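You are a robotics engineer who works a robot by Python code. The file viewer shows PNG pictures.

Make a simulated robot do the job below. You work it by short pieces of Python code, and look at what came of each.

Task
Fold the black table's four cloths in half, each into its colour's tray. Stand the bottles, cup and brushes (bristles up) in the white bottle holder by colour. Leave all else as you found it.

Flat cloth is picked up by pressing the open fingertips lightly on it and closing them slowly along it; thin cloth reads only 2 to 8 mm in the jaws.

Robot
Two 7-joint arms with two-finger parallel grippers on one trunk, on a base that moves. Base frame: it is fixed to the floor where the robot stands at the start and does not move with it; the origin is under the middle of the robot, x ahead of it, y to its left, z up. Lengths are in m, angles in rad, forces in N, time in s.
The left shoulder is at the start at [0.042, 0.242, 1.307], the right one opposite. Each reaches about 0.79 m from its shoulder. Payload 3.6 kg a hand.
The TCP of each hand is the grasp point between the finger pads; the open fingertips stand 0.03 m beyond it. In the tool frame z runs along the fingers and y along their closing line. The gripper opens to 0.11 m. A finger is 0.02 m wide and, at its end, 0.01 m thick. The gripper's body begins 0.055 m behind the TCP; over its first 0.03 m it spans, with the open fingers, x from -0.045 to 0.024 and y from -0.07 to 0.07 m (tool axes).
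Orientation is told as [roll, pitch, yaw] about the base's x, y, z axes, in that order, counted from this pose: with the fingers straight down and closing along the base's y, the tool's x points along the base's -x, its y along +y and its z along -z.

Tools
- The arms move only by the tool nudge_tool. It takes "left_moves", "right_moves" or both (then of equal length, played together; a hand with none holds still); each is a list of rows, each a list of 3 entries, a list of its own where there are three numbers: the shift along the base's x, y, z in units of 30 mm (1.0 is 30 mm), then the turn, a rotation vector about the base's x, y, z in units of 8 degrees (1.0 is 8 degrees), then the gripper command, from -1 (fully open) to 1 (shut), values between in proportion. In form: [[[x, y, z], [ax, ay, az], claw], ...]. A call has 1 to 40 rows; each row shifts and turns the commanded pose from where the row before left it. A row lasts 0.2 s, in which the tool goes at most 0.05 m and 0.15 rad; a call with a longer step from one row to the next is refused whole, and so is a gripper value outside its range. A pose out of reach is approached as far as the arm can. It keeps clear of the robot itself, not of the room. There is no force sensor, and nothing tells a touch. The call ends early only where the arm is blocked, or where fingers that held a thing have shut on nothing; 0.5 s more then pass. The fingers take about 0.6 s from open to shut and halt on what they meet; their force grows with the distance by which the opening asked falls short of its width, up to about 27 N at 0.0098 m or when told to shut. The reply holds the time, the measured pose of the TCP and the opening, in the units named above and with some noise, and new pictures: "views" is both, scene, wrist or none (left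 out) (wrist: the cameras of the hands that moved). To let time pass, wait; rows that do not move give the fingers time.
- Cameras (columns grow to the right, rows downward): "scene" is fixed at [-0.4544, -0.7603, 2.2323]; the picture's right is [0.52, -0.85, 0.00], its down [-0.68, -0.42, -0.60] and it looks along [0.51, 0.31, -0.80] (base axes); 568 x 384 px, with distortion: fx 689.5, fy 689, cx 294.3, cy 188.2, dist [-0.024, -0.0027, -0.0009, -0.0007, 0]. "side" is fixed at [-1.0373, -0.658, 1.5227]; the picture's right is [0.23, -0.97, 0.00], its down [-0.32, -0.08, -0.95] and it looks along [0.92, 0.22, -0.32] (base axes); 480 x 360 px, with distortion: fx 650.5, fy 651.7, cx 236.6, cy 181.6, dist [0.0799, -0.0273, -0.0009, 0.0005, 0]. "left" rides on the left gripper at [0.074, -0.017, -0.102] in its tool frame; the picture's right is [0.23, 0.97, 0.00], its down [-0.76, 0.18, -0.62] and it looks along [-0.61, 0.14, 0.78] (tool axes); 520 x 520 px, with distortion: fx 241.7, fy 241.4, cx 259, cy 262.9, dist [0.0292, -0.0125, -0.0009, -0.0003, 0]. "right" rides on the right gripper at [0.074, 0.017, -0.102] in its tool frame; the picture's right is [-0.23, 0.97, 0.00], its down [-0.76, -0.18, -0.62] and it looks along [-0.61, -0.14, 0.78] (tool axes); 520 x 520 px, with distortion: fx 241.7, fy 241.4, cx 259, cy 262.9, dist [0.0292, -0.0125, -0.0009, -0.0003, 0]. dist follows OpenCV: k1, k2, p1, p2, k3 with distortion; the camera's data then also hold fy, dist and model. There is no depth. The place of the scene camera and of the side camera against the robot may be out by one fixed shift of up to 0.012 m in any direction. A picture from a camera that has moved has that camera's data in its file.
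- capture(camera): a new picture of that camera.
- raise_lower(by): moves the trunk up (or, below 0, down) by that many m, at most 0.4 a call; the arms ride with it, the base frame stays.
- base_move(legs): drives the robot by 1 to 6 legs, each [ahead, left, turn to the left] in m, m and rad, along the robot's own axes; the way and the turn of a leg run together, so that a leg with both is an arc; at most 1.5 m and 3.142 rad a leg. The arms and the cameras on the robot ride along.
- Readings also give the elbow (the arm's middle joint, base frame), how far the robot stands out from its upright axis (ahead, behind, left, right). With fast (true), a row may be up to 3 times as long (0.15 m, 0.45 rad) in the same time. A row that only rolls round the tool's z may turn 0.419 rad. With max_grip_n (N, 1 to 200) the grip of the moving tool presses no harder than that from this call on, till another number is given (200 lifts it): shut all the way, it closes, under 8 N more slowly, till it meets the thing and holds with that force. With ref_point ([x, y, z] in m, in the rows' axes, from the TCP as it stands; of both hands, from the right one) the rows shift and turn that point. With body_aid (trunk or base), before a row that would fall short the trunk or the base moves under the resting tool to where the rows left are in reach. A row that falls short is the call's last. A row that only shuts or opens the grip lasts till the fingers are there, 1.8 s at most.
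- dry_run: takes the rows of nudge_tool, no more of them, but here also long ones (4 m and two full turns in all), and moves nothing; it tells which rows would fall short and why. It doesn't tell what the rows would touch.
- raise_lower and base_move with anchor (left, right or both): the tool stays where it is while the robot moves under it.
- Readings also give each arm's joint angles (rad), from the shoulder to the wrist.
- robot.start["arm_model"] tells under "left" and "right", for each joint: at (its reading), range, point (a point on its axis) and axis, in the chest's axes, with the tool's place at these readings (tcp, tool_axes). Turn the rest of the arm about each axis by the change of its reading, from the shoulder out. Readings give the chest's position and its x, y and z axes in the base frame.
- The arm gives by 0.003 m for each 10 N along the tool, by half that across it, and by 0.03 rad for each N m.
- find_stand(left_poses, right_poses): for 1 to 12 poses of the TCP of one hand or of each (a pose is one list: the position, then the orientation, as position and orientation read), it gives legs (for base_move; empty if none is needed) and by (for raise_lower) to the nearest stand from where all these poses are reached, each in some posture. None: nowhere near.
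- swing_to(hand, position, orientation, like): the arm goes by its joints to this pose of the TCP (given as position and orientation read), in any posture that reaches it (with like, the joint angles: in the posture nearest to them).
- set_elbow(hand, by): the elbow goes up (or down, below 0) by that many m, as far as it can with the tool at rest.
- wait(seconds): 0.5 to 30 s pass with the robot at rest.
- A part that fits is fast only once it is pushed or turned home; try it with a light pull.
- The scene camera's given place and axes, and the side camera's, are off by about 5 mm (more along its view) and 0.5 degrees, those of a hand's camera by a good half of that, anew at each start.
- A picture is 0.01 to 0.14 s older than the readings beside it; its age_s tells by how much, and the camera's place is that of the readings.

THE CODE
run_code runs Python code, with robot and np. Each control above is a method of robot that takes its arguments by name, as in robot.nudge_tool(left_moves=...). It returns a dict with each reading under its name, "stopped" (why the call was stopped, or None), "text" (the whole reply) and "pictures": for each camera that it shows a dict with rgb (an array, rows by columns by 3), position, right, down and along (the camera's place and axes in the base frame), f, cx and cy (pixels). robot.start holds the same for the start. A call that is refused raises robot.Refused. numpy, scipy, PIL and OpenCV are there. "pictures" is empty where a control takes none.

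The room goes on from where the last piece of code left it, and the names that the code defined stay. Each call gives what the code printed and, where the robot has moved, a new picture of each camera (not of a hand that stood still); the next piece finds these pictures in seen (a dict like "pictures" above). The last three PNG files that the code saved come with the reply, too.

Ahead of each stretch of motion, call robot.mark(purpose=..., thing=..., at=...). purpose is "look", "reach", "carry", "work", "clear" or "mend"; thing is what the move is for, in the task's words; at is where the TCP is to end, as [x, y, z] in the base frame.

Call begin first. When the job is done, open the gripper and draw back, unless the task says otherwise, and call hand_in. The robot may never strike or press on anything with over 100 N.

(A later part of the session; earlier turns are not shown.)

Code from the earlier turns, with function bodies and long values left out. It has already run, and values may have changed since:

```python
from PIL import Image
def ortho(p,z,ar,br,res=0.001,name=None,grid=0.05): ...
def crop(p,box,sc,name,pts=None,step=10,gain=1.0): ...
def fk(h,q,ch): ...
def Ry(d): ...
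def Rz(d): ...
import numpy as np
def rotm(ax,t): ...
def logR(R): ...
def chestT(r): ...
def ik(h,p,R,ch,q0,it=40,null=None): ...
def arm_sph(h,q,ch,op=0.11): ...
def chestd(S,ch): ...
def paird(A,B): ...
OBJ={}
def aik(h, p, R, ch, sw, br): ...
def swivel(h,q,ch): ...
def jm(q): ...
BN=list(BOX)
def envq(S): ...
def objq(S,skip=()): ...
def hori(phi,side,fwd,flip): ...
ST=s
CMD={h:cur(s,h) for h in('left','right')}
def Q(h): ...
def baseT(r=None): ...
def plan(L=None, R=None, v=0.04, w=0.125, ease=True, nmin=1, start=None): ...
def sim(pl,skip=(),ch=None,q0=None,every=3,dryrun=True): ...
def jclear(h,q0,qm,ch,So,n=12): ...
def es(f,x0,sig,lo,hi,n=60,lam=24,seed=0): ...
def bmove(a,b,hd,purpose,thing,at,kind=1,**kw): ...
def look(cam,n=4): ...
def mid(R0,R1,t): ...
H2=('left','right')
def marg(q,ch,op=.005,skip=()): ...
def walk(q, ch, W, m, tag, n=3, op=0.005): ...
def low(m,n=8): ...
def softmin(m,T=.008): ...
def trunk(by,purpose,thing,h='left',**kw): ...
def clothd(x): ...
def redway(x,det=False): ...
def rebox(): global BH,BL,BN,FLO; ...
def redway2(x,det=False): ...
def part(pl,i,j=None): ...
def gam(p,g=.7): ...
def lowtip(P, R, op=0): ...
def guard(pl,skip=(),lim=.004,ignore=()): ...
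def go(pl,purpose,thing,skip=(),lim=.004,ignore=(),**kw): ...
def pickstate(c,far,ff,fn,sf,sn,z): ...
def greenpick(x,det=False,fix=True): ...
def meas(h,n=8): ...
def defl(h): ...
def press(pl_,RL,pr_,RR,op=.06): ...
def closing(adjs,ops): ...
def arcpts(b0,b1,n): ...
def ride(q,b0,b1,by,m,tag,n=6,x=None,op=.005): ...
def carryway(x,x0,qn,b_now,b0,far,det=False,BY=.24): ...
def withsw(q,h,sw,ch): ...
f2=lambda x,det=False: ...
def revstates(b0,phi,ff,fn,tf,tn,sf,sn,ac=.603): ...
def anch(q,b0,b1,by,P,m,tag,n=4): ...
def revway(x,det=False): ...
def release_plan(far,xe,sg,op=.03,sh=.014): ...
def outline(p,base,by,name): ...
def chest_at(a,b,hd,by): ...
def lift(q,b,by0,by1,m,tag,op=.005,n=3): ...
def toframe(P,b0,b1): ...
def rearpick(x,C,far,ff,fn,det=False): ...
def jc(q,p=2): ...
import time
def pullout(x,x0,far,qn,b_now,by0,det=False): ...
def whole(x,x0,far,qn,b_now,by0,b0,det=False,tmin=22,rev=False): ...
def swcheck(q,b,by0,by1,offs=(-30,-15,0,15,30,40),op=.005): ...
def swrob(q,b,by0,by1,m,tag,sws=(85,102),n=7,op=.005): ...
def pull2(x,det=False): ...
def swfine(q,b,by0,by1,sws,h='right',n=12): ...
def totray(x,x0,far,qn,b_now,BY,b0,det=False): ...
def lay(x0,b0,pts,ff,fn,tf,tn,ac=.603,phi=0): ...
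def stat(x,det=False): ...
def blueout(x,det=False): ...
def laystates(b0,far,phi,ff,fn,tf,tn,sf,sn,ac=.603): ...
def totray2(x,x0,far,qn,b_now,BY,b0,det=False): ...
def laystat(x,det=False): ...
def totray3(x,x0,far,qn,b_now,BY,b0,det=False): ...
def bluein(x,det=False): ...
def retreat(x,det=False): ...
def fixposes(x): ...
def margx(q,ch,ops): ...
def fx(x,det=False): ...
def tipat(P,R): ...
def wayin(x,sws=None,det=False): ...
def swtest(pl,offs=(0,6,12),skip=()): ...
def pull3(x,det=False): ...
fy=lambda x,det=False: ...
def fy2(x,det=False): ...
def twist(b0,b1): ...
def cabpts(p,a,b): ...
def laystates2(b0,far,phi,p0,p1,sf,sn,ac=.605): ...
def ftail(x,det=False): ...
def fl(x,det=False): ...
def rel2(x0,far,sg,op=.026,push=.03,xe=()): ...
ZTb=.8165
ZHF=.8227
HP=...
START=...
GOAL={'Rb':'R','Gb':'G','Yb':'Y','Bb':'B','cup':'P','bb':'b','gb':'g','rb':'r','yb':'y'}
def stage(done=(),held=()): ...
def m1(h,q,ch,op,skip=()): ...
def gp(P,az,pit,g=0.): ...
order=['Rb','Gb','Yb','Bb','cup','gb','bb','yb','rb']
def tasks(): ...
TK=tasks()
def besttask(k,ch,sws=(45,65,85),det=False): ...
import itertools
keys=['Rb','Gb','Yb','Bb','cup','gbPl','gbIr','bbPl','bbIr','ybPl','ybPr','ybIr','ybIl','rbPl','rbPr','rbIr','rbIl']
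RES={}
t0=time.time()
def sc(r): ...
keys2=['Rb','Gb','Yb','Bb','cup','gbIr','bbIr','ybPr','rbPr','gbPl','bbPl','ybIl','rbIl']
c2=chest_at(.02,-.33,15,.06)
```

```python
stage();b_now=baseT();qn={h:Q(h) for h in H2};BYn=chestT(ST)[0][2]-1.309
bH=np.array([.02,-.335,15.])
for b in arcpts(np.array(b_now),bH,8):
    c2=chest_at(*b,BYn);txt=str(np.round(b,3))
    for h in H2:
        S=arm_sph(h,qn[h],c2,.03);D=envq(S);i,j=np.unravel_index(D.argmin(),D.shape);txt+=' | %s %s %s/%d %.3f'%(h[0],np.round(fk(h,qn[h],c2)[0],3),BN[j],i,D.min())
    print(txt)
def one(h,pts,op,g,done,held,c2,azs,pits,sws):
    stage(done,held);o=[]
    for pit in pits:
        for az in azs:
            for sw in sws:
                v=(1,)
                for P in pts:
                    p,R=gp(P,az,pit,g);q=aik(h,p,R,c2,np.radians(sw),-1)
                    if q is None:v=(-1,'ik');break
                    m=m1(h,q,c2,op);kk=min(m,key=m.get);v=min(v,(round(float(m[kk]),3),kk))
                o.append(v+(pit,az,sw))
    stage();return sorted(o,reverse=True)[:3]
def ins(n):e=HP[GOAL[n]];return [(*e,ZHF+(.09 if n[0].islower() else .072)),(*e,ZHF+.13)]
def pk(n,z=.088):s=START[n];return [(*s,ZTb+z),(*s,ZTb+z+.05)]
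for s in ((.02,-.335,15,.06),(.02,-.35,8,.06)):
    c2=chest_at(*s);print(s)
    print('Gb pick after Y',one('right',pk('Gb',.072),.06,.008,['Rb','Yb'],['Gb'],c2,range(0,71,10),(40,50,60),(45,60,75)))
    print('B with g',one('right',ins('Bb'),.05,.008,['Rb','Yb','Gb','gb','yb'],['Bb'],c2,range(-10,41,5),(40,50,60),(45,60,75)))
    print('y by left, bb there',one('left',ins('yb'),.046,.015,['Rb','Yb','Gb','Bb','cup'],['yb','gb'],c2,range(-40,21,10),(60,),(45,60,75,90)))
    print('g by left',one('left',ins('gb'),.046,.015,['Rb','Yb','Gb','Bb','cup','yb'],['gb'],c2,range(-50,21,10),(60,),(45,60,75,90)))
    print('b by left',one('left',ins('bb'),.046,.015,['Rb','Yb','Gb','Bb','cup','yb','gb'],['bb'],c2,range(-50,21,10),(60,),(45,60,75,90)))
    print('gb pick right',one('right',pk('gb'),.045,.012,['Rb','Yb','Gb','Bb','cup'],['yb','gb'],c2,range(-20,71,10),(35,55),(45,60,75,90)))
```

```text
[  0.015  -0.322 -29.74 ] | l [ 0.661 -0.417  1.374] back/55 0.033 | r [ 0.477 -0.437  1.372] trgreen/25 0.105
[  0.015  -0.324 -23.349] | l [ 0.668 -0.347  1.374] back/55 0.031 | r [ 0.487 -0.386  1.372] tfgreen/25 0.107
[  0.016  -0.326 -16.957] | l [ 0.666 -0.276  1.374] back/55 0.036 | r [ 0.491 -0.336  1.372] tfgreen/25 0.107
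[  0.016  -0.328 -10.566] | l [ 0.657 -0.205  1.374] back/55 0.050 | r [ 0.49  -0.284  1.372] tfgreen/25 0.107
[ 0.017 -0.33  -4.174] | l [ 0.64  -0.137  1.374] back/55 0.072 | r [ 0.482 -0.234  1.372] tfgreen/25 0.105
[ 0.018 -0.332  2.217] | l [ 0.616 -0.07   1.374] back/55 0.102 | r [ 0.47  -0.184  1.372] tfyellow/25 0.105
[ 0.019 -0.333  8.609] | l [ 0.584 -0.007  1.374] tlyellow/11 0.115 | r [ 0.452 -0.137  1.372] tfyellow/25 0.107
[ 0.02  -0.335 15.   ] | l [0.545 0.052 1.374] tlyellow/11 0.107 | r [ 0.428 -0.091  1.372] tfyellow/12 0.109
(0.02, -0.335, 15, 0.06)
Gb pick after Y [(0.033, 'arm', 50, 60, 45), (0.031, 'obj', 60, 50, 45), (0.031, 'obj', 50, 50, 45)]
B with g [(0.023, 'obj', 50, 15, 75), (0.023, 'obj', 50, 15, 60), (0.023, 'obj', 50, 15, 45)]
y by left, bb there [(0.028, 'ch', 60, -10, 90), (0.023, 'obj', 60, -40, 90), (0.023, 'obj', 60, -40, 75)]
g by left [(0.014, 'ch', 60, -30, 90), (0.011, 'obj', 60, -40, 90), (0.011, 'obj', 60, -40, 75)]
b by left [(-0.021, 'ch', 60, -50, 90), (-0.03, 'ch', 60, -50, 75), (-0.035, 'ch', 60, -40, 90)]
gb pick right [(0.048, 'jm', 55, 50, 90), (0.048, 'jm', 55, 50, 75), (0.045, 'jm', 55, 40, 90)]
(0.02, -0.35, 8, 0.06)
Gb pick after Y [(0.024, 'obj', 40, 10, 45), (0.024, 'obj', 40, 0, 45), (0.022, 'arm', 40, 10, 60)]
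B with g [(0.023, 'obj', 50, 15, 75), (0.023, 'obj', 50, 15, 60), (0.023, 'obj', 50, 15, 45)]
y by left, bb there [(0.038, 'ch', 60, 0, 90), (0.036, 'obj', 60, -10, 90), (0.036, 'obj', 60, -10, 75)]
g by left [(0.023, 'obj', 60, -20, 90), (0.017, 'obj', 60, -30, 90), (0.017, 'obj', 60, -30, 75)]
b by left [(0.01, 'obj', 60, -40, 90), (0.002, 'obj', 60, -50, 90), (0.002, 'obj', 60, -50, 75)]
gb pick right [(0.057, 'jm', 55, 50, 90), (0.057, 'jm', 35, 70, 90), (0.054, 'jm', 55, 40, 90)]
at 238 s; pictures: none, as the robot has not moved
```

```python
BYH=.06;cT=chest_at(*bH,BYn);cH=chest_at(*bH,BYH)
PH={h:fk(h,qn[h],cT)[:2] for h in H2};qa={}
for h in H2:
    for s in (60,75,90,105,120,135):
        o=[]
        for by in np.linspace(BYn,BYH,4):
            c2=chest_at(*bH,by);q=aik(h,*PH[h],c2,np.radians(s),-1)
            if q is None:o.append('--');continue
            D=envq(arm_sph(h,q,c2,.03)[:11]);o.append('%.3f jm%.2f jc%.2f'%(D.min(),jm(q),jc(q)))
        print(h,s,o)
qa={h:aik(h,*PH[h],cH,np.radians(100),-1) for h in H2};print(qa)
So=arm_sph('left',qa['left'],cH,.03)
def fsw(x,q0,det=False):
    a,b,z,az,pit,sw=x;p,R=gp((a,b,z),az,pit);q=aik('right',p,R,cH,np.radians(sw),-1)
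    if q is None:return 1.
    cl,dev,sink,L,p0,p1=jclear('right',q0,q,cH,So,14);m=m1('right',q,cH,.06)
    c=-min(cl,.04)-min(min(m.values()),.04)+max(0,dev-.15)+max(0,sink-.03)+.03*np.linalg.norm(p-[.55,-.34,.96])+.0002*abs(sw-55)+.0001*abs(az-10)+.0001*abs(pit-50)
    return (c,cl,dev,sink,L,m,q) if det else c
xsw,c=es(lambda x:fsw(x,qa['right']),[.36,-.33,1.03,10,50,55],[.02,.03,.02,8,6,6],[.25,-.5,.97,-20,30,35],[.5,-.1,1.2,60,80,75],n=30,lam=18);print(xsw,fsw(xsw,qa['right'],True))
```

```text
left 60 ['0.207 jm0.75 jc1.41', '0.207 jm0.62 jc1.55', '0.207 jm0.49 jc1.73', '0.207 jm0.37 jc1.95']
left 75 ['0.196 jm0.89 jc1.47', '0.198 jm0.82 jc1.61', '0.203 jm0.71 jc1.78', '0.207 jm0.59 jc2.00']
left 90 ['0.192 jm0.91 jc1.61', '0.195 jm0.90 jc1.75', '0.201 jm0.79 jc1.93', '0.207 jm0.67 jc2.15']
left 105 ['0.197 jm0.70 jc1.83', '0.201 jm0.70 jc1.98', '0.207 jm0.66 jc2.16', '0.207 jm0.55 jc2.38']
left 120 ['0.207 jm0.41 jc2.13', '0.207 jm0.42 jc2.29', '0.207 jm0.42 jc2.48', '0.207 jm0.40 jc2.70']
left 135 ['0.207 jm0.15 jc2.50', '0.207 jm0.15 jc2.67', '0.207 jm0.16 jc2.87', '0.207 jm0.17 jc3.09']
right 60 ['0.133 jm0.24 jc2.00', '0.134 jm0.23 jc2.15', '0.136 jm0.22 jc2.30', '0.140 jm0.21 jc2.49']
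right 75 ['0.133 jm0.28 jc1.99', '0.134 jm0.28 jc2.13', '0.136 jm0.27 jc2.29', '0.140 jm0.25 jc2.48']
right 90 ['0.133 jm0.29 jc2.05', '0.134 jm0.29 jc2.19', '0.136 jm0.28 jc2.36', '0.140 jm0.26 jc2.56']
right 105 ['0.133 jm0.28 jc2.18', '0.134 jm0.28 jc2.33', '0.136 jm0.27 jc2.51', '0.140 jm0.25 jc2.73']
right 120 ['0.133 jm0.24 jc2.37', '0.134 jm0.23 jc2.54', '0.136 jm0.22 jc2.74', '0.140 jm0.21 jc2.99']
right 135 ['0.133 jm0.16 jc2.64', '0.134 jm0.16 jc2.84', '0.136 jm0.15 jc3.07', '0.140 jm0.05 jc3.35']
{'left': array([ 2.0369,  0.427 , -1.7625,  1.012 ,  2.2713, -1.9411, -1.3196]), 'right': array([ 2.1612, -0.1467, -1.7052,  1.1734,  2.3681, -1.6297,  1.164 ])}
[ 0.4187 -0.2862  1.064   9.028  50.0671 54.6954] (np.float64(-0.025176794636403682), np.float64(-0.009380492062286574), np.float64(0.08734562157103812), np.float64(0.0), np.float64(0.4145237344701205), {'arm': np.float64(0.11901273282673142), 'hand': np.float64(0.04307260178288449), 'obj': np.float64(0.12393932234725688), 'jm': np.float64(0.06185730209201203), 'str': np.float64(0.20410655832639035), 'sing': np.float64(0.19998703855544206), 'ch': np.float64(0.053395071695315106)}, array([ 0.3913,  0.2462, -1.0614,  2.1009,  0.3434, -2.0999, -1.3355]))
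at 238 s; pictures: none, as the robot has not moved
```

```python
ch=chestT(ST);P0=[CMD[h][:2] for h in H2];dz=BYn-BYH
def transit(x,det=False):
    m={};PB=[gp(x[0:3],x[3],x[4]),gp(x[5:8],x[8],x[9])];PT=[(p+[0,0,dz],R) for p,R in PB];PN=[p[:2] for p in toframe(PT,bH,b_now)]
    Pm=[(np.r_[(P0[i][0][:2]*(1-x[10+i])+PN[i][0][:2]*x[10+i]),1.36],mid(P0[i][1],PN[i][1],x[10+i]*.85)) for i in range(2)]
    q=walk(qn,ch,[Pm,PN],m,'A',3,.05);ride(q,b_now,bH,BYn,m,'B',5,op=.05);swrob(q,bH,BYn,BYH,m,'S',sws=(80,100,115),n=4,op=.05)
    q2={h:aik(h,*p,cH,np.radians(95),-1) for h,p in zip(H2,PB)}
    if any(v is None for v in q2.values()):return 1.
    m.update({'E'+k:v for k,v in marg(q2,cH,.05).items()})
    p,R=gp(x[12:15],x[15],50,.008);qe=aik('right',p,R,cH,np.radians(x[16]),-1)
    if qe is None:return 1.
    cl,dev,sink,L,p0,p1=jclear('right',q2['right'],qe,cH,arm_sph('left',q2['left'],cH,.05),8);m['swing']=cl;m['sink']=.07-sink
    m.update({'G'+k:v for k,v in m1('right',qe,cH,.065).items()})
    c=-softmin({k:min(v,.06) for k,v in m.items()},.006)+.03*np.linalg.norm(x[12:15]-np.array([.575,-.335,.945]))+.01*np.linalg.norm(x[:3]-np.array([.31,-.2,1.02]))+.01*(np.linalg.norm(PN[1][0]-P0[1][0])+L)+.00005*(abs(x[3]+35)+abs(x[4]-25)+abs(x[16]-55))
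    return (c,low(m,12),Pm,PN,q,qe) if det else c
xs=[.32,-.1,1.08,-30,25, .33,-.38,1.1,-45,30, .7,.7, .5,-.34,.99,10,55]
sg_=[.015,.03,.02,8,5, .015,.03,.02,10,6, .1,.1, .02,.015,.015,6,4]
lo=[.2,-.3,.98,-70,0, .2,-.6,.98,-110,0, .3,.3, .35,-.42,.94,-10,45];hi=[.42,.1,1.25,20,60, .42,-.1,1.25,30,70, .95,.95, .6,-.25,1.1,40,70]
t0=time.time();xtr,c=es(transit,xs,sg_,lo,hi,n=45,lam=21);dtr=transit(xtr,True);print(time.time()-t0,xtr,dtr[1],dtr[4],dtr[5]);print([p[0] for p in dtr[2]],[p[0] for p in dtr[3]])
```

```text
56.32197189331055 [  0.3631  -0.0076   1.1511 -32.1507  25.9269   0.3163  -0.2221   1.1283 -75.9502  21.0787   0.8363   0.8406   0.4552  -0.2809   0.9553  -7.938   54.2496] {'swing': 0.034, 'Arjm': 0.046, 'Brjm': 0.046, 'Bcol': 0.047, 'Erjm': 0.048, 'Gobj': 0.051, 'Eljm': 0.052, 'Erarm': 0.053, 'Aljm': 0.057, 'Bljm': 0.057, 'Apair': 0.057, 'Slsw': 0.06} {'left': array([ 1.4922,  1.1249, -1.6363,  2.1065,  1.7171, -1.2026, -2.6225]), 'right': array([ 1.5742, -0.0961, -1.7728,  1.6107,  2.3667, -2.1507,  0.9026])} [ 0.3539  0.1036 -1.0481  1.6197  0.0744 -1.8988 -1.1234]
[array([ 0.5118, -0.3987,  1.36  ]), array([ 0.3166, -0.4808,  1.36  ])] [array([ 0.4857, -0.3822,  1.3214]), array([ 0.2894, -0.4803,  1.2986])]
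at 238 s; pictures: none, as the robot has not moved
```

```python
Pm,PN=dtr[2],dtr[3]
pl=plan(L=[(PN[0][0],PN[0][1],.045)],R=[(PN[1][0],PN[1][1],.065)])
ok=guard(pl,lim=.015);sim(pl,every=3,dryrun=False)
if ok:
    r=go(pl,'clear','blue cloth',lim=.015)
    R57=look('right',6);L57=look('left',6)
    qn={h:Q(h) for h in H2};b_now=baseT();m={};ride(qn,b_now,bH,BYn,m,'B',8,op=.06);print(low(m,6))
    Image.fromarray(np.hstack([ortho(gam(L57,.6),1.207,(.44,.77),(-.70,-.44),.0005,None,.05),ortho(gam(R57,.6),1.205,(.44,.77),(-.70,-.44),.0005,None,.05)])).save('a.png')
```

```text
N 14 [('r:jm', (0.03, 0)), ('l:jm', (0.038, 13)), ('l:ik', (0.0495, 2)), ('r:ik', (0.0499, 1)), ('l:back', (0.0505, 0)), ('l:tfgreen', (0.0561, 13))] {'left': [1.49, 1.12, -1.63, 2.11, 1.72, -1.2, -2.62], 'right': [1.59, -0.1, -1.78, 1.61, 2.37, -2.13, 0.89]}
 0 |l e0.000 jm0.81 rc0.52 sw 99 back/55 0.050 Gb#t/11 0.384 ch0.22 |r e0.000 jm0.30 rc0.51 sw 90 cab/3 0.098 Bb#t/12 0.417 ch0.13 pair 0.082
 3 |l e0.000 jm0.84 rc0.47 sw 97 back/55 0.085 Gb#t/11 0.372 ch0.23 |r e0.000 jm0.33 rc0.50 sw 92 cab/3 0.092 Bb#t/12 0.394 ch0.14 pair 0.065
 6 |l e0.000 jm0.72 rc0.42 sw 94 trgreen/11 0.080 Gb#t/11 0.363 ch0.24 |r e0.000 jm0.34 rc0.48 sw 95 cab/3 0.090 Bb#t/12 0.374 ch0.14 pair 0.065
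 9 |l e0.000 jm0.54 rc0.38 sw 92 trgreen/24 0.070 Gb#t/11 0.359 ch0.25 |r e0.000 jm0.33 rc0.47 sw101 cab/3 0.091 Bb#t/12 0.356 ch0.14 pair 0.075
12 |l e0.000 jm0.42 rc0.35 sw 92 tfgreen/24 0.058 Gb#t/11 0.360 ch0.24 |r e0.000 jm0.31 rc0.46 sw107 cab/3 0.096 Bb#t/11 0.341 ch0.12 pair 0.074
13 |l e0.000 jm0.38 rc0.35 sw 92 tfgreen/24 0.056 Gb#t/11 0.360 ch0.24 |r e0.000 jm0.30 rc0.46 sw108 cab/3 0.097 Bb#t/11 0.340 ch0.11 pair 0.073
N 14 {'left': array([ 1.49,  1.12, -1.63,  2.11,  1.72, -1.2 , -2.62]), 'right': array([ 1.59, -0.1 , -1.78,  1.61,  2.37, -2.13,  0.89])}
N 14 [('r:jm', (0.03, 0)), ('l:jm', (0.038, 13)), ('l:ik', (0.0495, 2)), ('r:ik', (0.0499, 1)), ('l:back', (0.0505, 0)), ('l:tfgreen', (0.0561, 13))] {'left': [1.49, 1.12, -1.63, 2.11, 1.72, -1.2, -2.62], 'right': [1.59, -0.1, -1.78, 1.61, 2.37, -2.13, 0.89]}
t 241.3 stopped None base [  0.016  -0.32  -36.132] chest z 1.538 pitch 0.2
  left [ 0.4856 -0.3834  1.3218] dcmd [-0.1 -1.2  0.4] 0.005 op 0.0445 q [ 1.48  1.12 -1.62  2.11  1.72 -1.21 -2.62] sw 91 tfgreen 24 0.057
  right [ 0.2903 -0.4803  1.2987] dcmd [0.9 0.  0.1] 0.004 op 0.064 q [ 1.6  -0.1  -1.79  1.61  2.37 -2.11  0.87] sw 109 cab 3 0.098
{'Brjm': 0.045, 'Bcol': 0.047, 'Bljm': 0.058, 'Bpair': 0.062, 'Blhand': 0.07, 'Blarm': 0.082}
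at 241 s; pictures: scene, right, left, side, a.png
```

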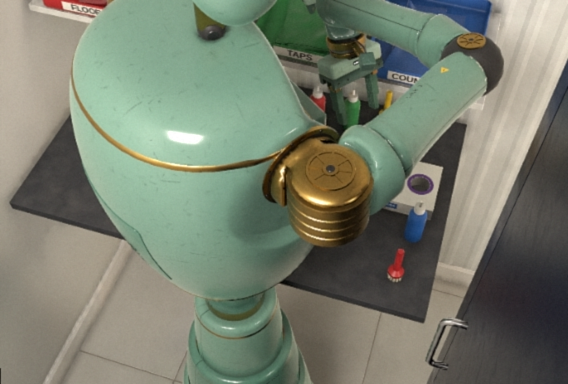

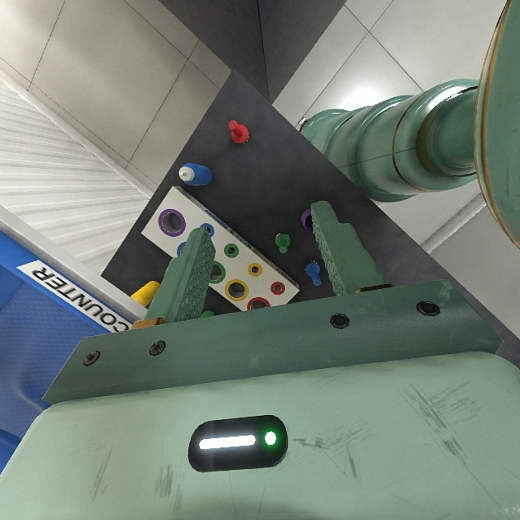

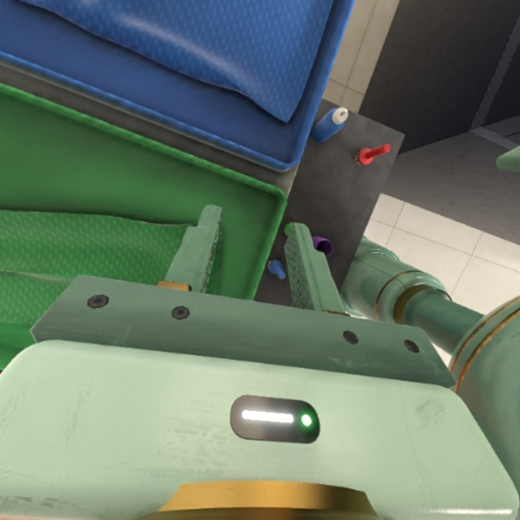

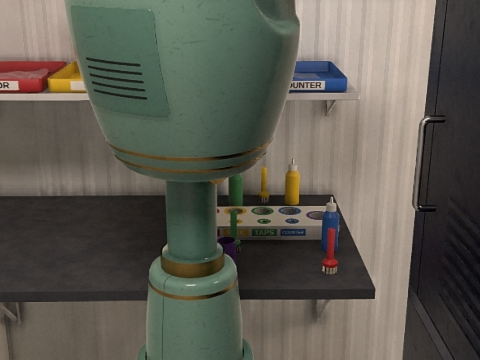

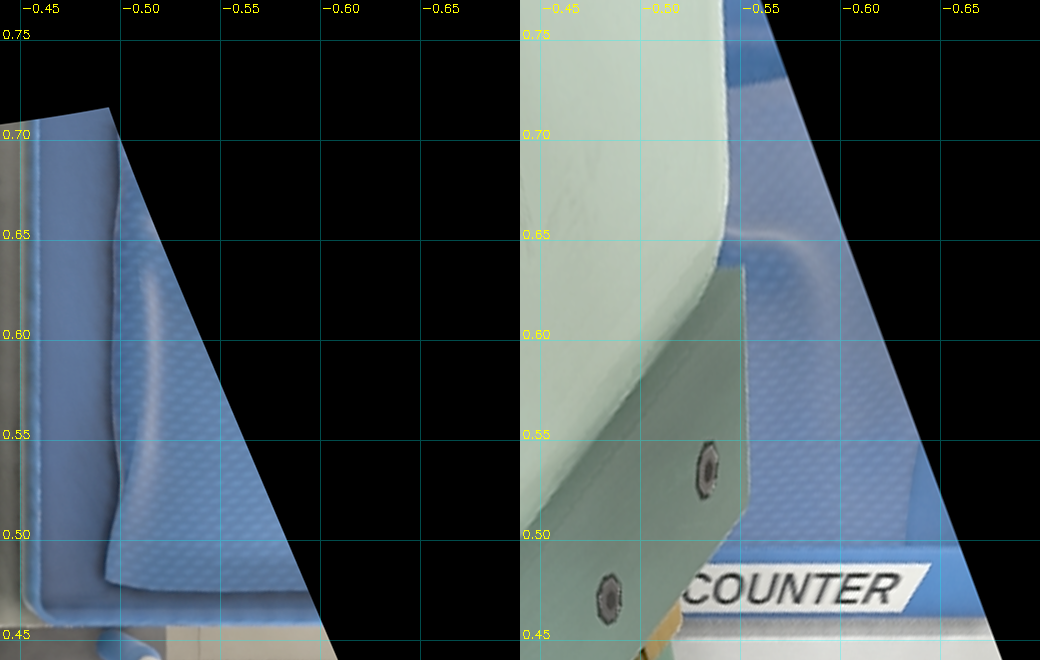

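```python
r=bmove(.018,-.335,15.,'reach','red bottle',np.array([.316,-.222,1.298]))
qn={h:Q(h) for h in H2};b_now=baseT();BYn=chestT(ST)[0][2]-1.309
swfine(qn,b_now,BYn,.06,(75,90,125),h='right',n=6);swfine(qn,b_now,BYn,.06,(70,110,125),h='left',n=6)
cH=chest_at(*b_now,.06)
for h in H2:
    p,R=fk(h,qn[h],chestT(ST))[:2]
    for s in (70,85,100,115):
        qq=aik(h,p+[0,0,.06-BYn],R,cH,np.radians(s),-1)
        if qq is not None:S=arm_sph(h,qq,cH,.07);print(h,s,qq,'jm %.2f jc %.2f obj %.3f ch %.3f'%(jm(qq),jc(qq),objq(S).min(),chestd(S[3:],cH).min()))
```

```text
t 244.1 stopped None base [ 0.016 -0.335 14.747] chest z 1.538 pitch 0.2
  left [ 0.3638 -0.0094  1.3218] dcmd [0. 0. 0.] 0.000 op 0.0445 q [ 1.48  1.12 -1.62  2.11  1.71 -1.21 -2.62] sw 91 lwall 4 0.086
  right [ 0.3154 -0.2218  1.2986] dcmd [0. 0. 0.] 0.000 op 0.064 q [ 1.6  -0.1  -1.79  1.61  2.37 -2.11  0.88] sw 109 tfgreen 12 0.108
right 109 0:0.130 37:0.125 38:0.106 38:0.093 38:0.084 38:0.079
right 75 -- -- -- -- -- --
right 90 0:0.130 37:0.125 38:0.106 38:0.093 4:0.080 4:0.052
right 125 0:0.130 37:0.125 38:0.107 38:0.093 38:0.084 38:0.079
left 91 4:0.087 12:0.081 12:0.074 12:0.074 38:0.077 55:0.064
left 70 12:0.099 12:0.081 12:0.074 12:0.074 38:0.077 55:0.064
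left 110 4:0.098 12:0.081 12:0.074 12:0.074 12:0.077 55:0.064
left 125 12:0.099 12:0.081 12:0.074 12:0.074 38:0.077 55:0.064
left 70 [ 0.8547  1.0419 -0.8347  2.1571  1.7311 -1.6222 -2.5349] jm 0.36 jc 2.01 obj 0.307 ch 0.229
left 85 [ 1.288   1.1455 -1.36    2.1571  1.7079 -1.3318 -2.5757] jm 0.36 jc 2.13 obj 0.307 ch 0.232
left 100 [ 1.8161  1.1228 -1.9791  2.1571  1.6948 -1.0471 -2.6141] jm 0.36 jc 2.54 obj 0.307 ch 0.232
left 115 [ 2.1801  0.9886 -2.4361  2.1571  1.6939 -0.7661 -2.657 ] jm 0.13 jc 3.00 obj 0.307 ch 0.232
right 85 [ 1.3335 -0.0808 -1.5138  1.6426  2.5454 -2.7312  1.3489] jm 0.13 jc 3.00 obj 0.187 ch 0.105
right 100 [ 1.5183 -0.086  -1.6846  1.6426  2.3936 -2.3065  1.0412] jm 0.32 jc 2.70 obj 0.187 ch 0.105
right 115 [ 1.7    -0.1223 -1.8518  1.6426  2.3766 -1.9944  0.8422] jm 0.28 jc 2.67 obj 0.187 ch 0.105
at 244 s; pictures: scene, right, left, side
```

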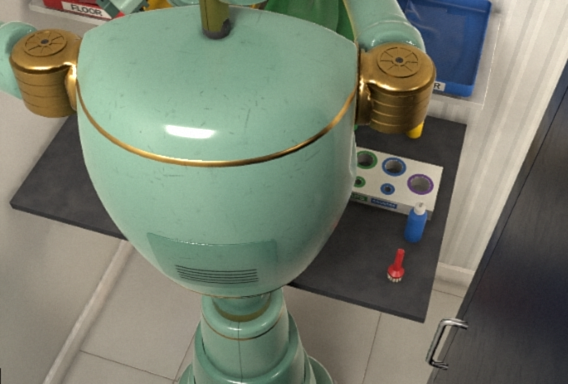

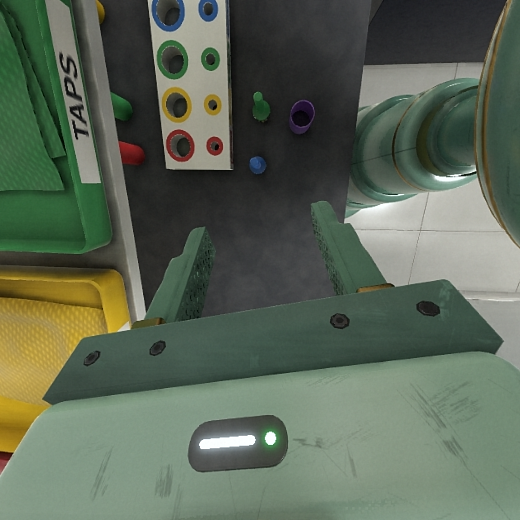

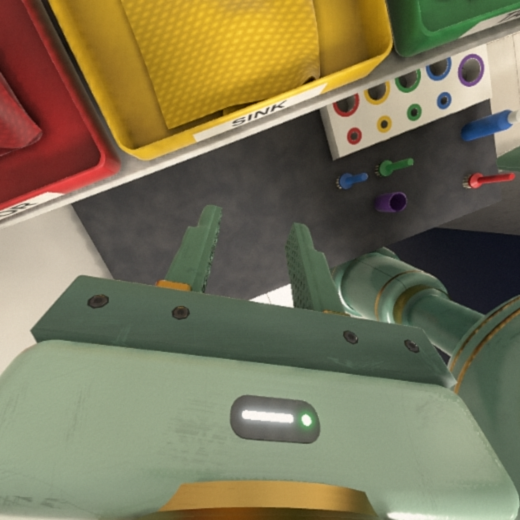

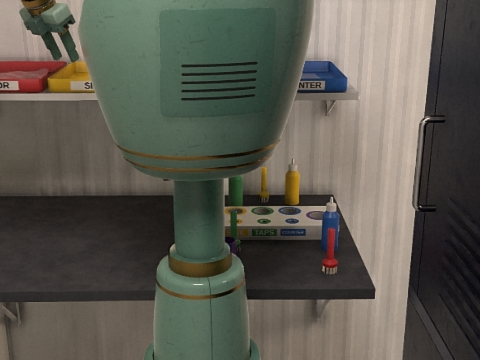

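```python
SA=.088;SB=.017;GA=.012;GB=.015;THB=60.   # grasp stations from the bristle tips; grasp offsets beyond the TCP
def hposes(Hc,uaz,uel,rA,rB,thA,sa=SA,thB=THB):
    u=Rz(uaz)@Ry(-uel)@np.array([1.,0,0]);e1=np.cross([0,0,1.],u);e1/=np.linalg.norm(e1);e2=np.cross(u,e1)
    if e1[0]<0:e1=-e1
    n=lambda r:np.cos(np.radians(r))*e1-np.sin(np.radians(r))*e2   # r=0: forward, r=90: down
    s,c=np.sin(np.radians(thA)),np.cos(np.radians(thA));z=c*u+s*n(rA);x=-s*u+c*n(rA);RA=np.c_[x,np.cross(z,x),z];pA=np.array(Hc)-(sa-SB)*u-GA*z
    s,c=np.sin(np.radians(thB)),np.cos(np.radians(thB));z=-c*u+s*n(rB);x=s*u+c*n(rB);RB=np.c_[x,np.cross(z,x),z];pB=np.array(Hc)-GB*z
    return (pA,RA),(pB,RB),u
def hstat(x,A,c2,det=False):
    B='right' if A=='left' else 'left';PA,PB,u=hposes(x[:3],*x[3:8]);q={};m={}
    for h,P,s,op in ((A,PA,x[8],.016),(B,PB,x[9],.06)):
        q[h]=aik(h,*P,c2,np.radians(s),-1)
        if q[h] is None:return 1+.001*abs(x[3]-(-90 if A=='left' else 90))
        m.update({h[0]+k:v for k,v in m1(h,q[h],c2,op).items()})
    m['pair']=paird(arm_sph(A,q[A],c2,.016),arm_sph(B,q[B],c2,.06))+.015
    rot=[np.degrees(np.linalg.norm(logR(PA[1]@hori(-35 if A=='left' else 10,0,x[7],1).T))),np.degrees(np.linalg.norm(logR(PB[1]@hori(-20 if B=='left' else 5,0,60,1).T)))]
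    c=-softmin({k:min(v,.06) for k,v in m.items()},.006)+.0001*sum(rot)+.02*np.linalg.norm(np.array(x[:3])-[.36,-.4,1.0])
    return (c,low(m,8),q,rot) if det else c
for by in (.04,.08):
    c2=chest_at(*b_now,by)
    for A,dn,th in (('left',['Rb','Yb','Gb'],(15,55)),('right',['Rb','Yb','Gb','gb'],(50,56)),('right',['Rb','Yb','Gb','gb','yb','Bb','cup','bb'],(12,25))):
        stage(dn,['gb' if A=='left' else ('yb' if th[0]>40 else 'rb')]);best=None
        for r0 in (10,60,100):
            xs=[.35,-.33,1.04,-75 if A=='left' else 105,0,r0,r0,np.mean(th),70,70]
            x,c=es(lambda x:hstat(x,A,c2),xs,[.02,.04,.03,15,15,20,20,6,8,8],[.22,-.6,.95,-180,-75,-60,-60,th[0],50,50],[.5,0,1.25,180,75,170,170,th[1],95,95],n=40,lam=21)
            if best is None or c<best[0]:best=(c,x)
        print(by,A,np.round(best[1],3),hstat(best[1],A,c2,True))
stage()
```

```text
0.04 left [  0.351  -0.396   1.009 -81.514 -46.29  -44.169  21.947  18.584  55.918  95.   ] (np.float64(-0.025415310891881968), {'robj': 0.06, 'pair': 0.06, 'lhand': 0.061, 'ljm': 0.063, 'rhand': 0.08, 'rjm': 0.081, 'lch': 0.088, 'lsing': 0.104}, {'left': array([ 0.4674,  0.3503, -1.0194,  2.0924,  1.1019, -1.1388, -2.4263]), 'right': array([ 0.4173,  0.935 , -1.7181,  1.9736, -1.3317, -1.3744,  1.9322])}, [np.float64(43.71511747977995), np.float64(136.8845427886908)])
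0.04 right [  0.371  -0.387   1.05   83.845   2.598 -12.937 -19.049  50.896  80.594  86.604] (np.float64(-0.024089890592416976), {'lch': 0.056, 'pair': 0.057, 'robj': 0.059, 'lobj': 0.062, 'rjm': 0.064, 'lsing': 0.067, 'rarm': 0.076, 'ljm': 0.099}, {'right': array([ 0.0024,  1.0418, -1.2421,  2.0869, -1.4265, -1.3561,  0.9454]), 'left': array([ 0.4608,  0.2607, -1.5175,  1.6403, -1.6099, -0.7686,  0.6338])}, [np.float64(92.64145330708966), np.float64(87.5252629426253)])
0.04 right [  0.36   -0.401   1.001  48.146  -6.556 -60.     18.915  14.738  92.013  53.277] (np.float64(-0.02567680256837165), {'pair': 0.061, 'lsing': 0.065, 'rjm': 0.071, 'lobj': 0.081, 'lch': 0.082, 'rarm': 0.091, 'ljm': 0.091, 'rch': 0.098}, {'right': array([ 0.216 ,  1.0637, -1.6428,  2.0381, -1.4004, -1.4647,  0.0658]), 'left': array([ 0.346 ,  0.2059, -0.9856,  1.6327,  1.6652, -0.7507, -2.2613])}, [np.float64(83.76796893706059), np.float64(96.58971897031196)])
0.08 left [  0.356  -0.39    0.999 -74.447 -25.484 -45.066  21.131  44.849  91.732  74.665] (np.float64(-0.025484060082022596), {'lobj': 0.06, 'pair': 0.061, 'rsing': 0.062, 'lsing': 0.064, 'robj': 0.069, 'rarm': 0.075, 'rjm': 0.091, 'lch': 0.093}, {'left': array([ 0.4882,  0.4509, -1.6026,  1.6374, -1.7766, -0.7372,  0.2406]), 'right': array([-0.0045,  0.9086, -1.1268,  1.9071, -1.7115, -0.722 ,  1.5793])}, [np.float64(64.72382508938519), np.float64(115.79168422783007)])
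0.08 right [  0.355  -0.398   1.005  52.056 -19.391 -52.318  37.371  51.689  95.     56.446] (np.float64(-0.025483446664823977), {'pair': 0.061, 'lobj': 0.062, 'lsing': 0.078, 'rarm': 0.078, 'robj': 0.081, 'lch': 0.085, 'ljm': 0.089, 'rch': 0.096}, {'right': array([ 0.2112,  0.7272, -1.6874,  1.6993, -1.0814, -2.1274,  0.4331]), 'left': array([ 0.413 ,  0.1895, -1.0316,  1.496 ,  1.7532, -0.8772, -1.9161])}, [np.float64(70.72676452663434), np.float64(110.5501624884839)])
0.08 right [  0.358  -0.401   0.997  58.594 -19.687 -53.42   -0.789  21.823  88.394  91.987] (np.float64(-0.0254406286359017), {'pair': 0.059, 'lsing': 0.067, 'lhand': 0.075, 'rjm': 0.075, 'lobj': 0.078, 'ljm': 0.078, 'rarm': 0.08, 'larm': 0.086}, {'right': array([ 0.148 ,  1.1115, -1.5084,  2.0118, -1.4766, -1.1808,  0.1245]), 'left': array([ 0.5396,  0.1977, -1.6035,  1.2234, -2.3431, -0.7744,  2.0512])}, [np.float64(71.20115593074074), np.float64(110.14323682780496)])
at 244 s; pictures: none, as the robot has not moved
```

```python
r=trunk(.06-BYn,'reach','red bottle',h='right')
qn={h:Q(h) for h in H2};ch=chestT(ST);stage()
So=arm_sph('left',qn['left'],ch,.045)
def fsw(x,det=False):
    a,b,z,az,pit,sw=x;p,R=gp((a,b,z),az,pit,.008);q=aik('right',p,R,ch,np.radians(sw),-1)
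    if q is None:return 1.
    cl,dev,sink,L,p0,p1=jclear('right',qn['right'],q,ch,So,16);m=m1('right',q,ch,.065)
    c=-min(cl,.035)-min(min(m.values()),.04)+max(0,dev-.15)+max(0,sink-.03)+.05*np.linalg.norm(np.array(x[:3])-[.565,-.33,.945])+.0002*abs(sw-55)+.0001*abs(az-5)+.0002*abs(pit-50)
    return (c,cl,dev,sink,L,low(m,3),q) if det else c
xsw,c=es(fsw,[.46,-.28,.96,-5,50,55],[.02,.02,.012,6,3,4],[.3,-.45,.935,-30,40,45],[.6,-.1,1.1,40,62,68],n=35,lam=18);print(xsw,fsw(xsw,True))
```

```text
t 246.7 stopped None base [ 0.016 -0.335 14.747] chest z 1.368 pitch 2.0
  left [ 0.3628 -0.0086  1.1535] dcmd [0. 0. 0.] 0.000 op 0.0445 q [ 1.17  1.13 -1.21  2.15  1.72 -1.4  -2.56] sw 81 tfyellow 55 0.065
  right [ 0.3146 -0.2213  1.1297] dcmd [0. 0. 0.] 0.000 op 0.064 q [ 1.87 -0.18 -2.    1.65  2.42 -1.74  0.68] sw 129 shelf 38 0.080
[ 0.4344 -0.2956  0.9624  1.3314 49.8679 54.6003] (np.float64(-0.06770150803530435), np.float64(0.034982289130198005), np.float64(0.11808740979558843), np.float64(2.220446049250313e-16), np.float64(0.35739340630131444), {'obj': 0.056, 'hand': 0.071, 'ch': 0.076}, array([ 0.2756,  0.213 , -1.0293,  1.8007,  0.0401, -1.7803, -1.3183]))
at 247 s; pictures: scene, right, left, side
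```

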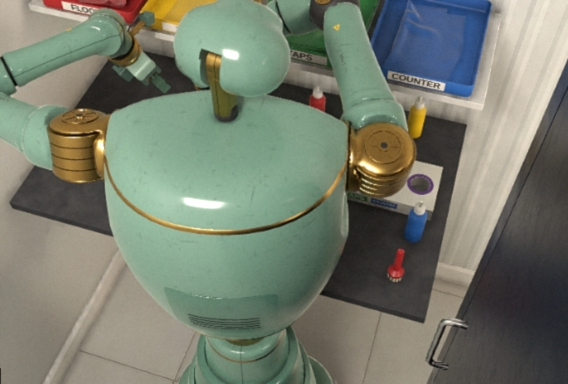

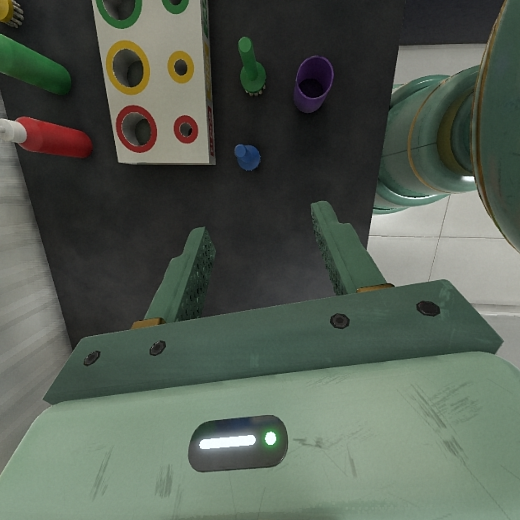

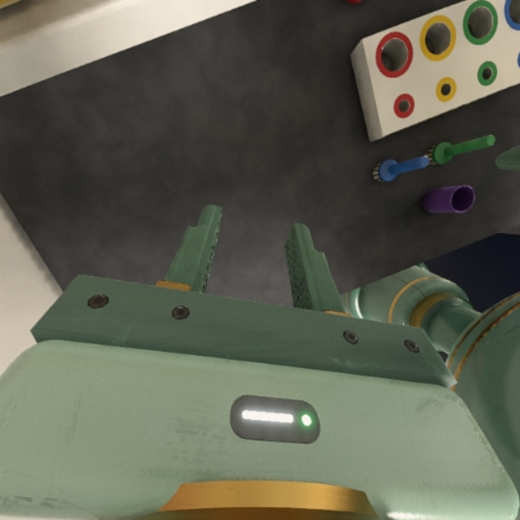

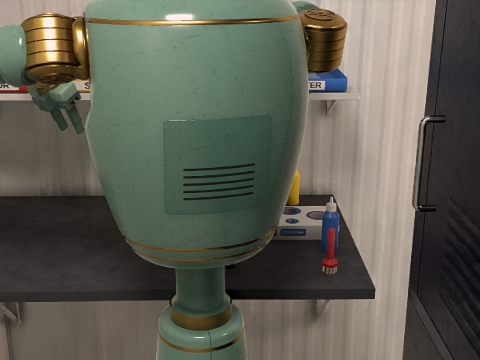

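```python
def walk1(h,q,W,op,m,tag,skip=(),ch=None,So=None,held=None,step=.03,astep=.2):
    ch=ch or chestT(ST);p0,R0=fk(h,q,ch)[:2]
    for p,R in [w[:2] for w in W]:
        rv=logR(R@R0.T);an=np.linalg.norm(rv);n=max(1,int(np.ceil(max(np.linalg.norm(p-p0)/step,an/astep))))
        for t in np.linspace(0,1,n+1)[1:]:
            P=p0+(p-p0)*t;Rr=rotm(rv/(an+1e-12),an*t)@R0;q,e=ik(h,P,Rr,ch,q,it=8);mm=m1(h,q,ch,op,skip);mm['e']=.1-5*e
            if So is not None:mm['pair']=paird(arm_sph(h,q,ch,op),So)
            if held is not None:
                S=np.c_[P+held[:,:3]@Rr.T,held[:,3]];mm['held']=objq(S,skip).min()+.008
            for k,v in mm.items():m[tag+k]=min(m.get(tag+k,1),v)
        p0,R0=p,R
    return q
def heldS(kind,pit,g,zg):
    # spheres of an upright thing in the tool frame; zg: grasp height over its foot
    upv=np.array([np.sin(np.radians(pit)),0,-np.cos(np.radians(pit))]);c=np.array([0,0,g])
    L={'bottle':[(.015,.021),(.04,.021),(.065,.021),(.09,.02),(.112,.013),(.135,.006)],'cup':[(.015,.024),(.05,.024)],'brush':[(.008,.018),(.022,.018),(.05,.008),(.075,.008),(.1,.008)]}[kind]
    return np.array([[*(c+(z-zg)*upv),r] for z,r in L])
GBo=.008;ZG=.072
def bottle_wps(n,pit,az0,az1,via=None):
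    s=np.r_[START[n],ZTb+ZG];e=np.r_[HP[GOAL[n]],ZHF+ZG];d0=Rz(az0)@[1,0,0];d1=Rz(az1)@[1,0,0]
    A=[gp(s-.062*d0+[0,0,.035],az0,pit,GBo),gp(s,az0,pit,GBo)]
    C=[gp(s+[0,0,.045]+(e-s)*[.1,.1,0],az0+(az1-az0)*.1,pit,GBo)]+([gp([*via,ZHF+ZG+.05],(az0+az1)/2,pit,GBo)] if via is not None else [])+[gp(e+[0,0,.046],az1,pit,GBo),gp(e,az1,pit,GBo)]
    D=[gp(e-.055*d1+[0,0,.045],az1,pit,GBo)]
    return A,C,D
def bottle_eval(n,q,done,pit,az0,az1,via=None,pre=()):
    m={};A,C,D=bottle_wps(n,pit,az0,az1,via)
    stage(done);q=walk1('right',q,list(pre)+A[:1],.062,m,'A');q=walk1('right',q,A[1:],.062,m,'B',skip=(n,));s0=np.degrees(swivel('right',q,chestT(ST)))
    stage(done,[n]);q=walk1('right',q,C,.04,m,'C',held=heldS('bottle',pit,GBo,ZG));s1=np.degrees(swivel('right',q,chestT(ST)))
    stage(list(done)+[n]);q=walk1('right',q,D,.054,m,'D',skip=(n,))
    return m,q,(round(s0),round(s1))
q=fsw(xsw,True)[-1]
m,q,s=bottle_eval('Rb',q,[],50,5,0);print(low(m,6),s,q)
m,q,s=bottle_eval('Yb',q,['Rb'],50,-10,5,pre=[gp((.49,-.46,.975),0,50)]);print(low(m,6),s,q)
m,q,s=bottle_eval('Gb',q,['Rb','Yb'],50,45,8,via=(.58,-.475),pre=[gp((.49,-.48,.98),20,50),gp((.55,-.5,.95),38,50)]);print(low(m,6),s,q)
stage();print(jclear('right',qn['right'],fsw(xsw,True)[-1],ch,So,60)[:4])
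```

```text
{'Bobj': 0.036, 'Dobj': 0.04, 'Chand': 0.04, 'Aobj': 0.041, 'Bhand': 0.045, 'Cobj': 0.048} (65, 61) [ 0.3149  0.3181 -1.0284  1.7488  0.0603 -1.6617 -1.2917]
{'Aobj': 0.02, 'Dobj': 0.024, 'Cobj': 0.029, 'Bhand': 0.032, 'Chand': 0.036, 'Carm': 0.039} (61, 64) [ 0.2446  0.6089 -0.9999  1.9331  0.0803 -1.4777 -1.3588]
{'Carm': -0.019, 'Barm': -0.015, 'Bsing': -0.01, 'Csing': -0.003, 'Asing': 0.002, 'Aarm': 0.002} (105, 66) [ 0.1494  0.8682 -0.9368  2.0181  0.0467 -1.2436 -1.3831]
(np.float64(0.03499771455720446), np.float64(0.11837126881297388), np.float64(2.220446049250313e-16), np.float64(0.35796654161570685))
at 247 s; pictures: none, as the robot has not moved
```

```python
def bottle_opt_eval(x,n,q0,done,det=False):
    pit,az0,az1=x[:3];m={};s=np.r_[START[n],ZTb+ZG];e=np.r_[HP[GOAL[n]],ZHF+ZG];d0=Rz(az0)@[1,0,0];d1=Rz(az1)@[1,0,0]
    pre=gp(x[3:6],x[6],x[7],GBo);A0=gp(s-x[8]*d0+[0,0,x[9]],az0,pit,GBo);G=gp(s,az0,pit,GBo)
    v1=gp(np.r_[s[:2]+(x[10:12]-s[:2])*.12,s[2]+.55*(x[12]-s[2])],az0+(x[13]-az0)*.15,pit,GBo);v2=gp(x[10:13],x[13],pit,GBo);hv=gp(e+[0,0,.046],az1,pit,GBo);E=gp(e,az1,pit,GBo)
    D=gp(e-.055*d1+[0,0,.045],az1,pit,GBo);ch=chestT(ST)
    stage(done);q=walk1('right',q0,[pre,A0],.06,m,'A',ch=ch);q=walk1('right',q,[G],.06,m,'B',skip=(n,),ch=ch,step=.025);s0=np.degrees(swivel('right',q,ch))
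    # the gripper body must not meet the thing itself on the way in
    stage(done,[n]);q=walk1('right',q,[v1,v2,hv,E],.04,m,'C',held=heldS('bottle',pit,GBo,ZG),ch=ch,step=.025);s1=np.degrees(swivel('right',q,ch))
    stage(list(done)+[n]);q=walk1('right',q,[D],.054,m,'D',skip=(n,),ch=ch)
    p0=fk('right',q0,ch)[0];pts=[p0]+[w[0] for w in (pre,A0,G,v1,v2,hv)];L=np.linalg.norm(np.diff(pts,axis=0),axis=1).sum()
    c=-softmin({k:min(v,.05) for k,v in m.items()},.004)+.02*L+.00003*(abs(az0-az1)+abs(x[6]-az0)+abs(x[7]-pit)+abs(x[13]-(az0+az1)/2))
    return (c,low(m,8),round(L,3),(round(s0),round(s1)),q,[pre,A0,G,v1,v2,hv,E,D]) if det else c
def bopt(n,q0,done,x0,it=30):
    sg=[3,6,4,.015,.015,.012,6,3,.008,.01,.012,.012,.01,6];lo=[38,-35,-20,.4,-.72,.935,-35,35,.035,.02,.42,-.7,ZHF+ZG+.045,-35];hi=[62,60,30,.66,-.25,1.04,60,80,.09,.1,.7,-.28,1.02,60]
    x,c=es(lambda x:bottle_opt_eval(x,n,q0,done),x0,sg,lo,hi,n=it,lam=15);d=bottle_opt_eval(x,n,q0,done,True);stage();return x,d
q=fsw(xsw,True)[-1];qR=bottle_eval('Rb',q,[],50,5,0)[1];t0=time.time()
xG,dG=bopt('Gb',qR,['Rb'],[50,10,3,.5,-.42,.96,5,50,.06,.035,.58,-.45,.945,6],12);print('G first',dG[1:4])
xY,dY=bopt('Yb',dG[4],['Rb','Gb'],[52,-8,3,.48,-.57,.98,-5,52,.06,.04,.60,-.44,.99,0]);print('then Y',np.round(xY,3),dY[1:4],time.time()-t0)
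xY2,dY2=bopt('Yb',qR,['Rb'],[50,-8,3,.5,-.47,.97,0,50,.06,.035,.6,-.51,.945,0],12);print('Y first',dY2[1:4])
xG2,dG2=bopt('Gb',dY2[4],['Rb','Yb'],[48,12,8,.53,-.46,1.0,10,55,.05,.075,.60,-.49,.96,12]);print('then G',np.round(xG2,3),dG2[1:4],time.time()-t0)
```

```text
G first ({'Aobj': 0.041, 'Bhand': 0.041, 'Chand': 0.041, 'Bobj': 0.043, 'Bsing': 0.045, 'Cobj': 0.046, 'Carm': 0.052, 'Csing': 0.052}, np.float64(0.549), (70, 69))
then Y [ 59.387   1.221  -3.775   0.478  -0.55    0.973   4.422  56.175   0.07    0.042   0.619  -0.433   0.989 -13.303] ({'Dobj': 0.023, 'Cobj': 0.025, 'Aobj': 0.028, 'Carm': 0.028, 'Chand': 0.03, 'Bhand': 0.031, 'Bobj': 0.035, 'Cheld': 0.038}, np.float64(0.623), (63, 64)) 33.844393253326416
Y first ({'Cobj': 0.027, 'Dobj': 0.028, 'Aobj': 0.036, 'Carm': 0.037, 'Bhand': 0.038, 'Chand': 0.039, 'Cheld': 0.042, 'Bobj': 0.043}, np.float64(0.671), (54, 66))
then G [39.485 -1.135 15.465  0.507 -0.415  1.009 -0.435 67.463  0.038  0.057  0.6   -0.525  0.94  11.317] ({'Aarm': 0.019, 'Aobj': 0.019, 'Cobj': 0.02, 'Bobj': 0.022, 'Carm': 0.025, 'Dobj': 0.028, 'Ahand': 0.029, 'Barm': 0.038}, np.float64(0.514), (52, 61)) 65.46738648414612
at 247 s; pictures: none, as the robot has not moved
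```

```python
import inspect, time
ps=look('scene');pd=look('side');pr=look('right')
crop(ps,(0,0,568,384),2,'s.png',step=0);crop(pd,(0,0,480,360),2,'d.png',step=0);crop(pr,(0,0,520,520),1.6,'r.png',step=0)
print(START,GOAL,HP,sep='\n');print(xsw, xG if 'xG' in globals() else None, xY)
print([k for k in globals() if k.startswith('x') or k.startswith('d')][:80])
```

```text
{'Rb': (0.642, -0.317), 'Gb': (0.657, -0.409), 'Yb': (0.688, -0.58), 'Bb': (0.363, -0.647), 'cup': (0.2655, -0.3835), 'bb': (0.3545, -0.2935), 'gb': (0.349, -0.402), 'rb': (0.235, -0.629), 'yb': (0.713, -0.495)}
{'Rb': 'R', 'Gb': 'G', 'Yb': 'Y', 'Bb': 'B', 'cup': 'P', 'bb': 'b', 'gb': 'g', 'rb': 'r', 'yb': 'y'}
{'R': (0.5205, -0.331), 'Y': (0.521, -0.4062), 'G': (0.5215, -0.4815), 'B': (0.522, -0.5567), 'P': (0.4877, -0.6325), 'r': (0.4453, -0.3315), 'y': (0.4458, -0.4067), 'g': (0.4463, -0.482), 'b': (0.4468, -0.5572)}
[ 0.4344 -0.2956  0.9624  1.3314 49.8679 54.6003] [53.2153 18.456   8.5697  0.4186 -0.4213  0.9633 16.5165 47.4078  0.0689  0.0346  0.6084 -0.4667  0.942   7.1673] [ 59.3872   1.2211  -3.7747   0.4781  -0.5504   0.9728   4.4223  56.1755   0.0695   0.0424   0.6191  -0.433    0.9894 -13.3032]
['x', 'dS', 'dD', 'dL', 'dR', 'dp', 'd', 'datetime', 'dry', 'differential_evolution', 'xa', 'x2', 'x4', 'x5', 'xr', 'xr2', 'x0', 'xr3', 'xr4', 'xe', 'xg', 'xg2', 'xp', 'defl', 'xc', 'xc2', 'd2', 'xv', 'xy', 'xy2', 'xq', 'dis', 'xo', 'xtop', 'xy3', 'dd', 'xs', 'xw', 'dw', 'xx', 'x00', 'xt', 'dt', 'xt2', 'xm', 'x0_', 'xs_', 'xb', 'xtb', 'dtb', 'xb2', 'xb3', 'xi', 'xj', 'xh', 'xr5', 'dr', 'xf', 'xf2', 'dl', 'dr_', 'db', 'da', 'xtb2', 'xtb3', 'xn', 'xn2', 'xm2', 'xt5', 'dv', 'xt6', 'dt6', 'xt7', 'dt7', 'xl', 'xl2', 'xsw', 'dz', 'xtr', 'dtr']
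at 247 s; pictures: s.png, d.png, r.png
```

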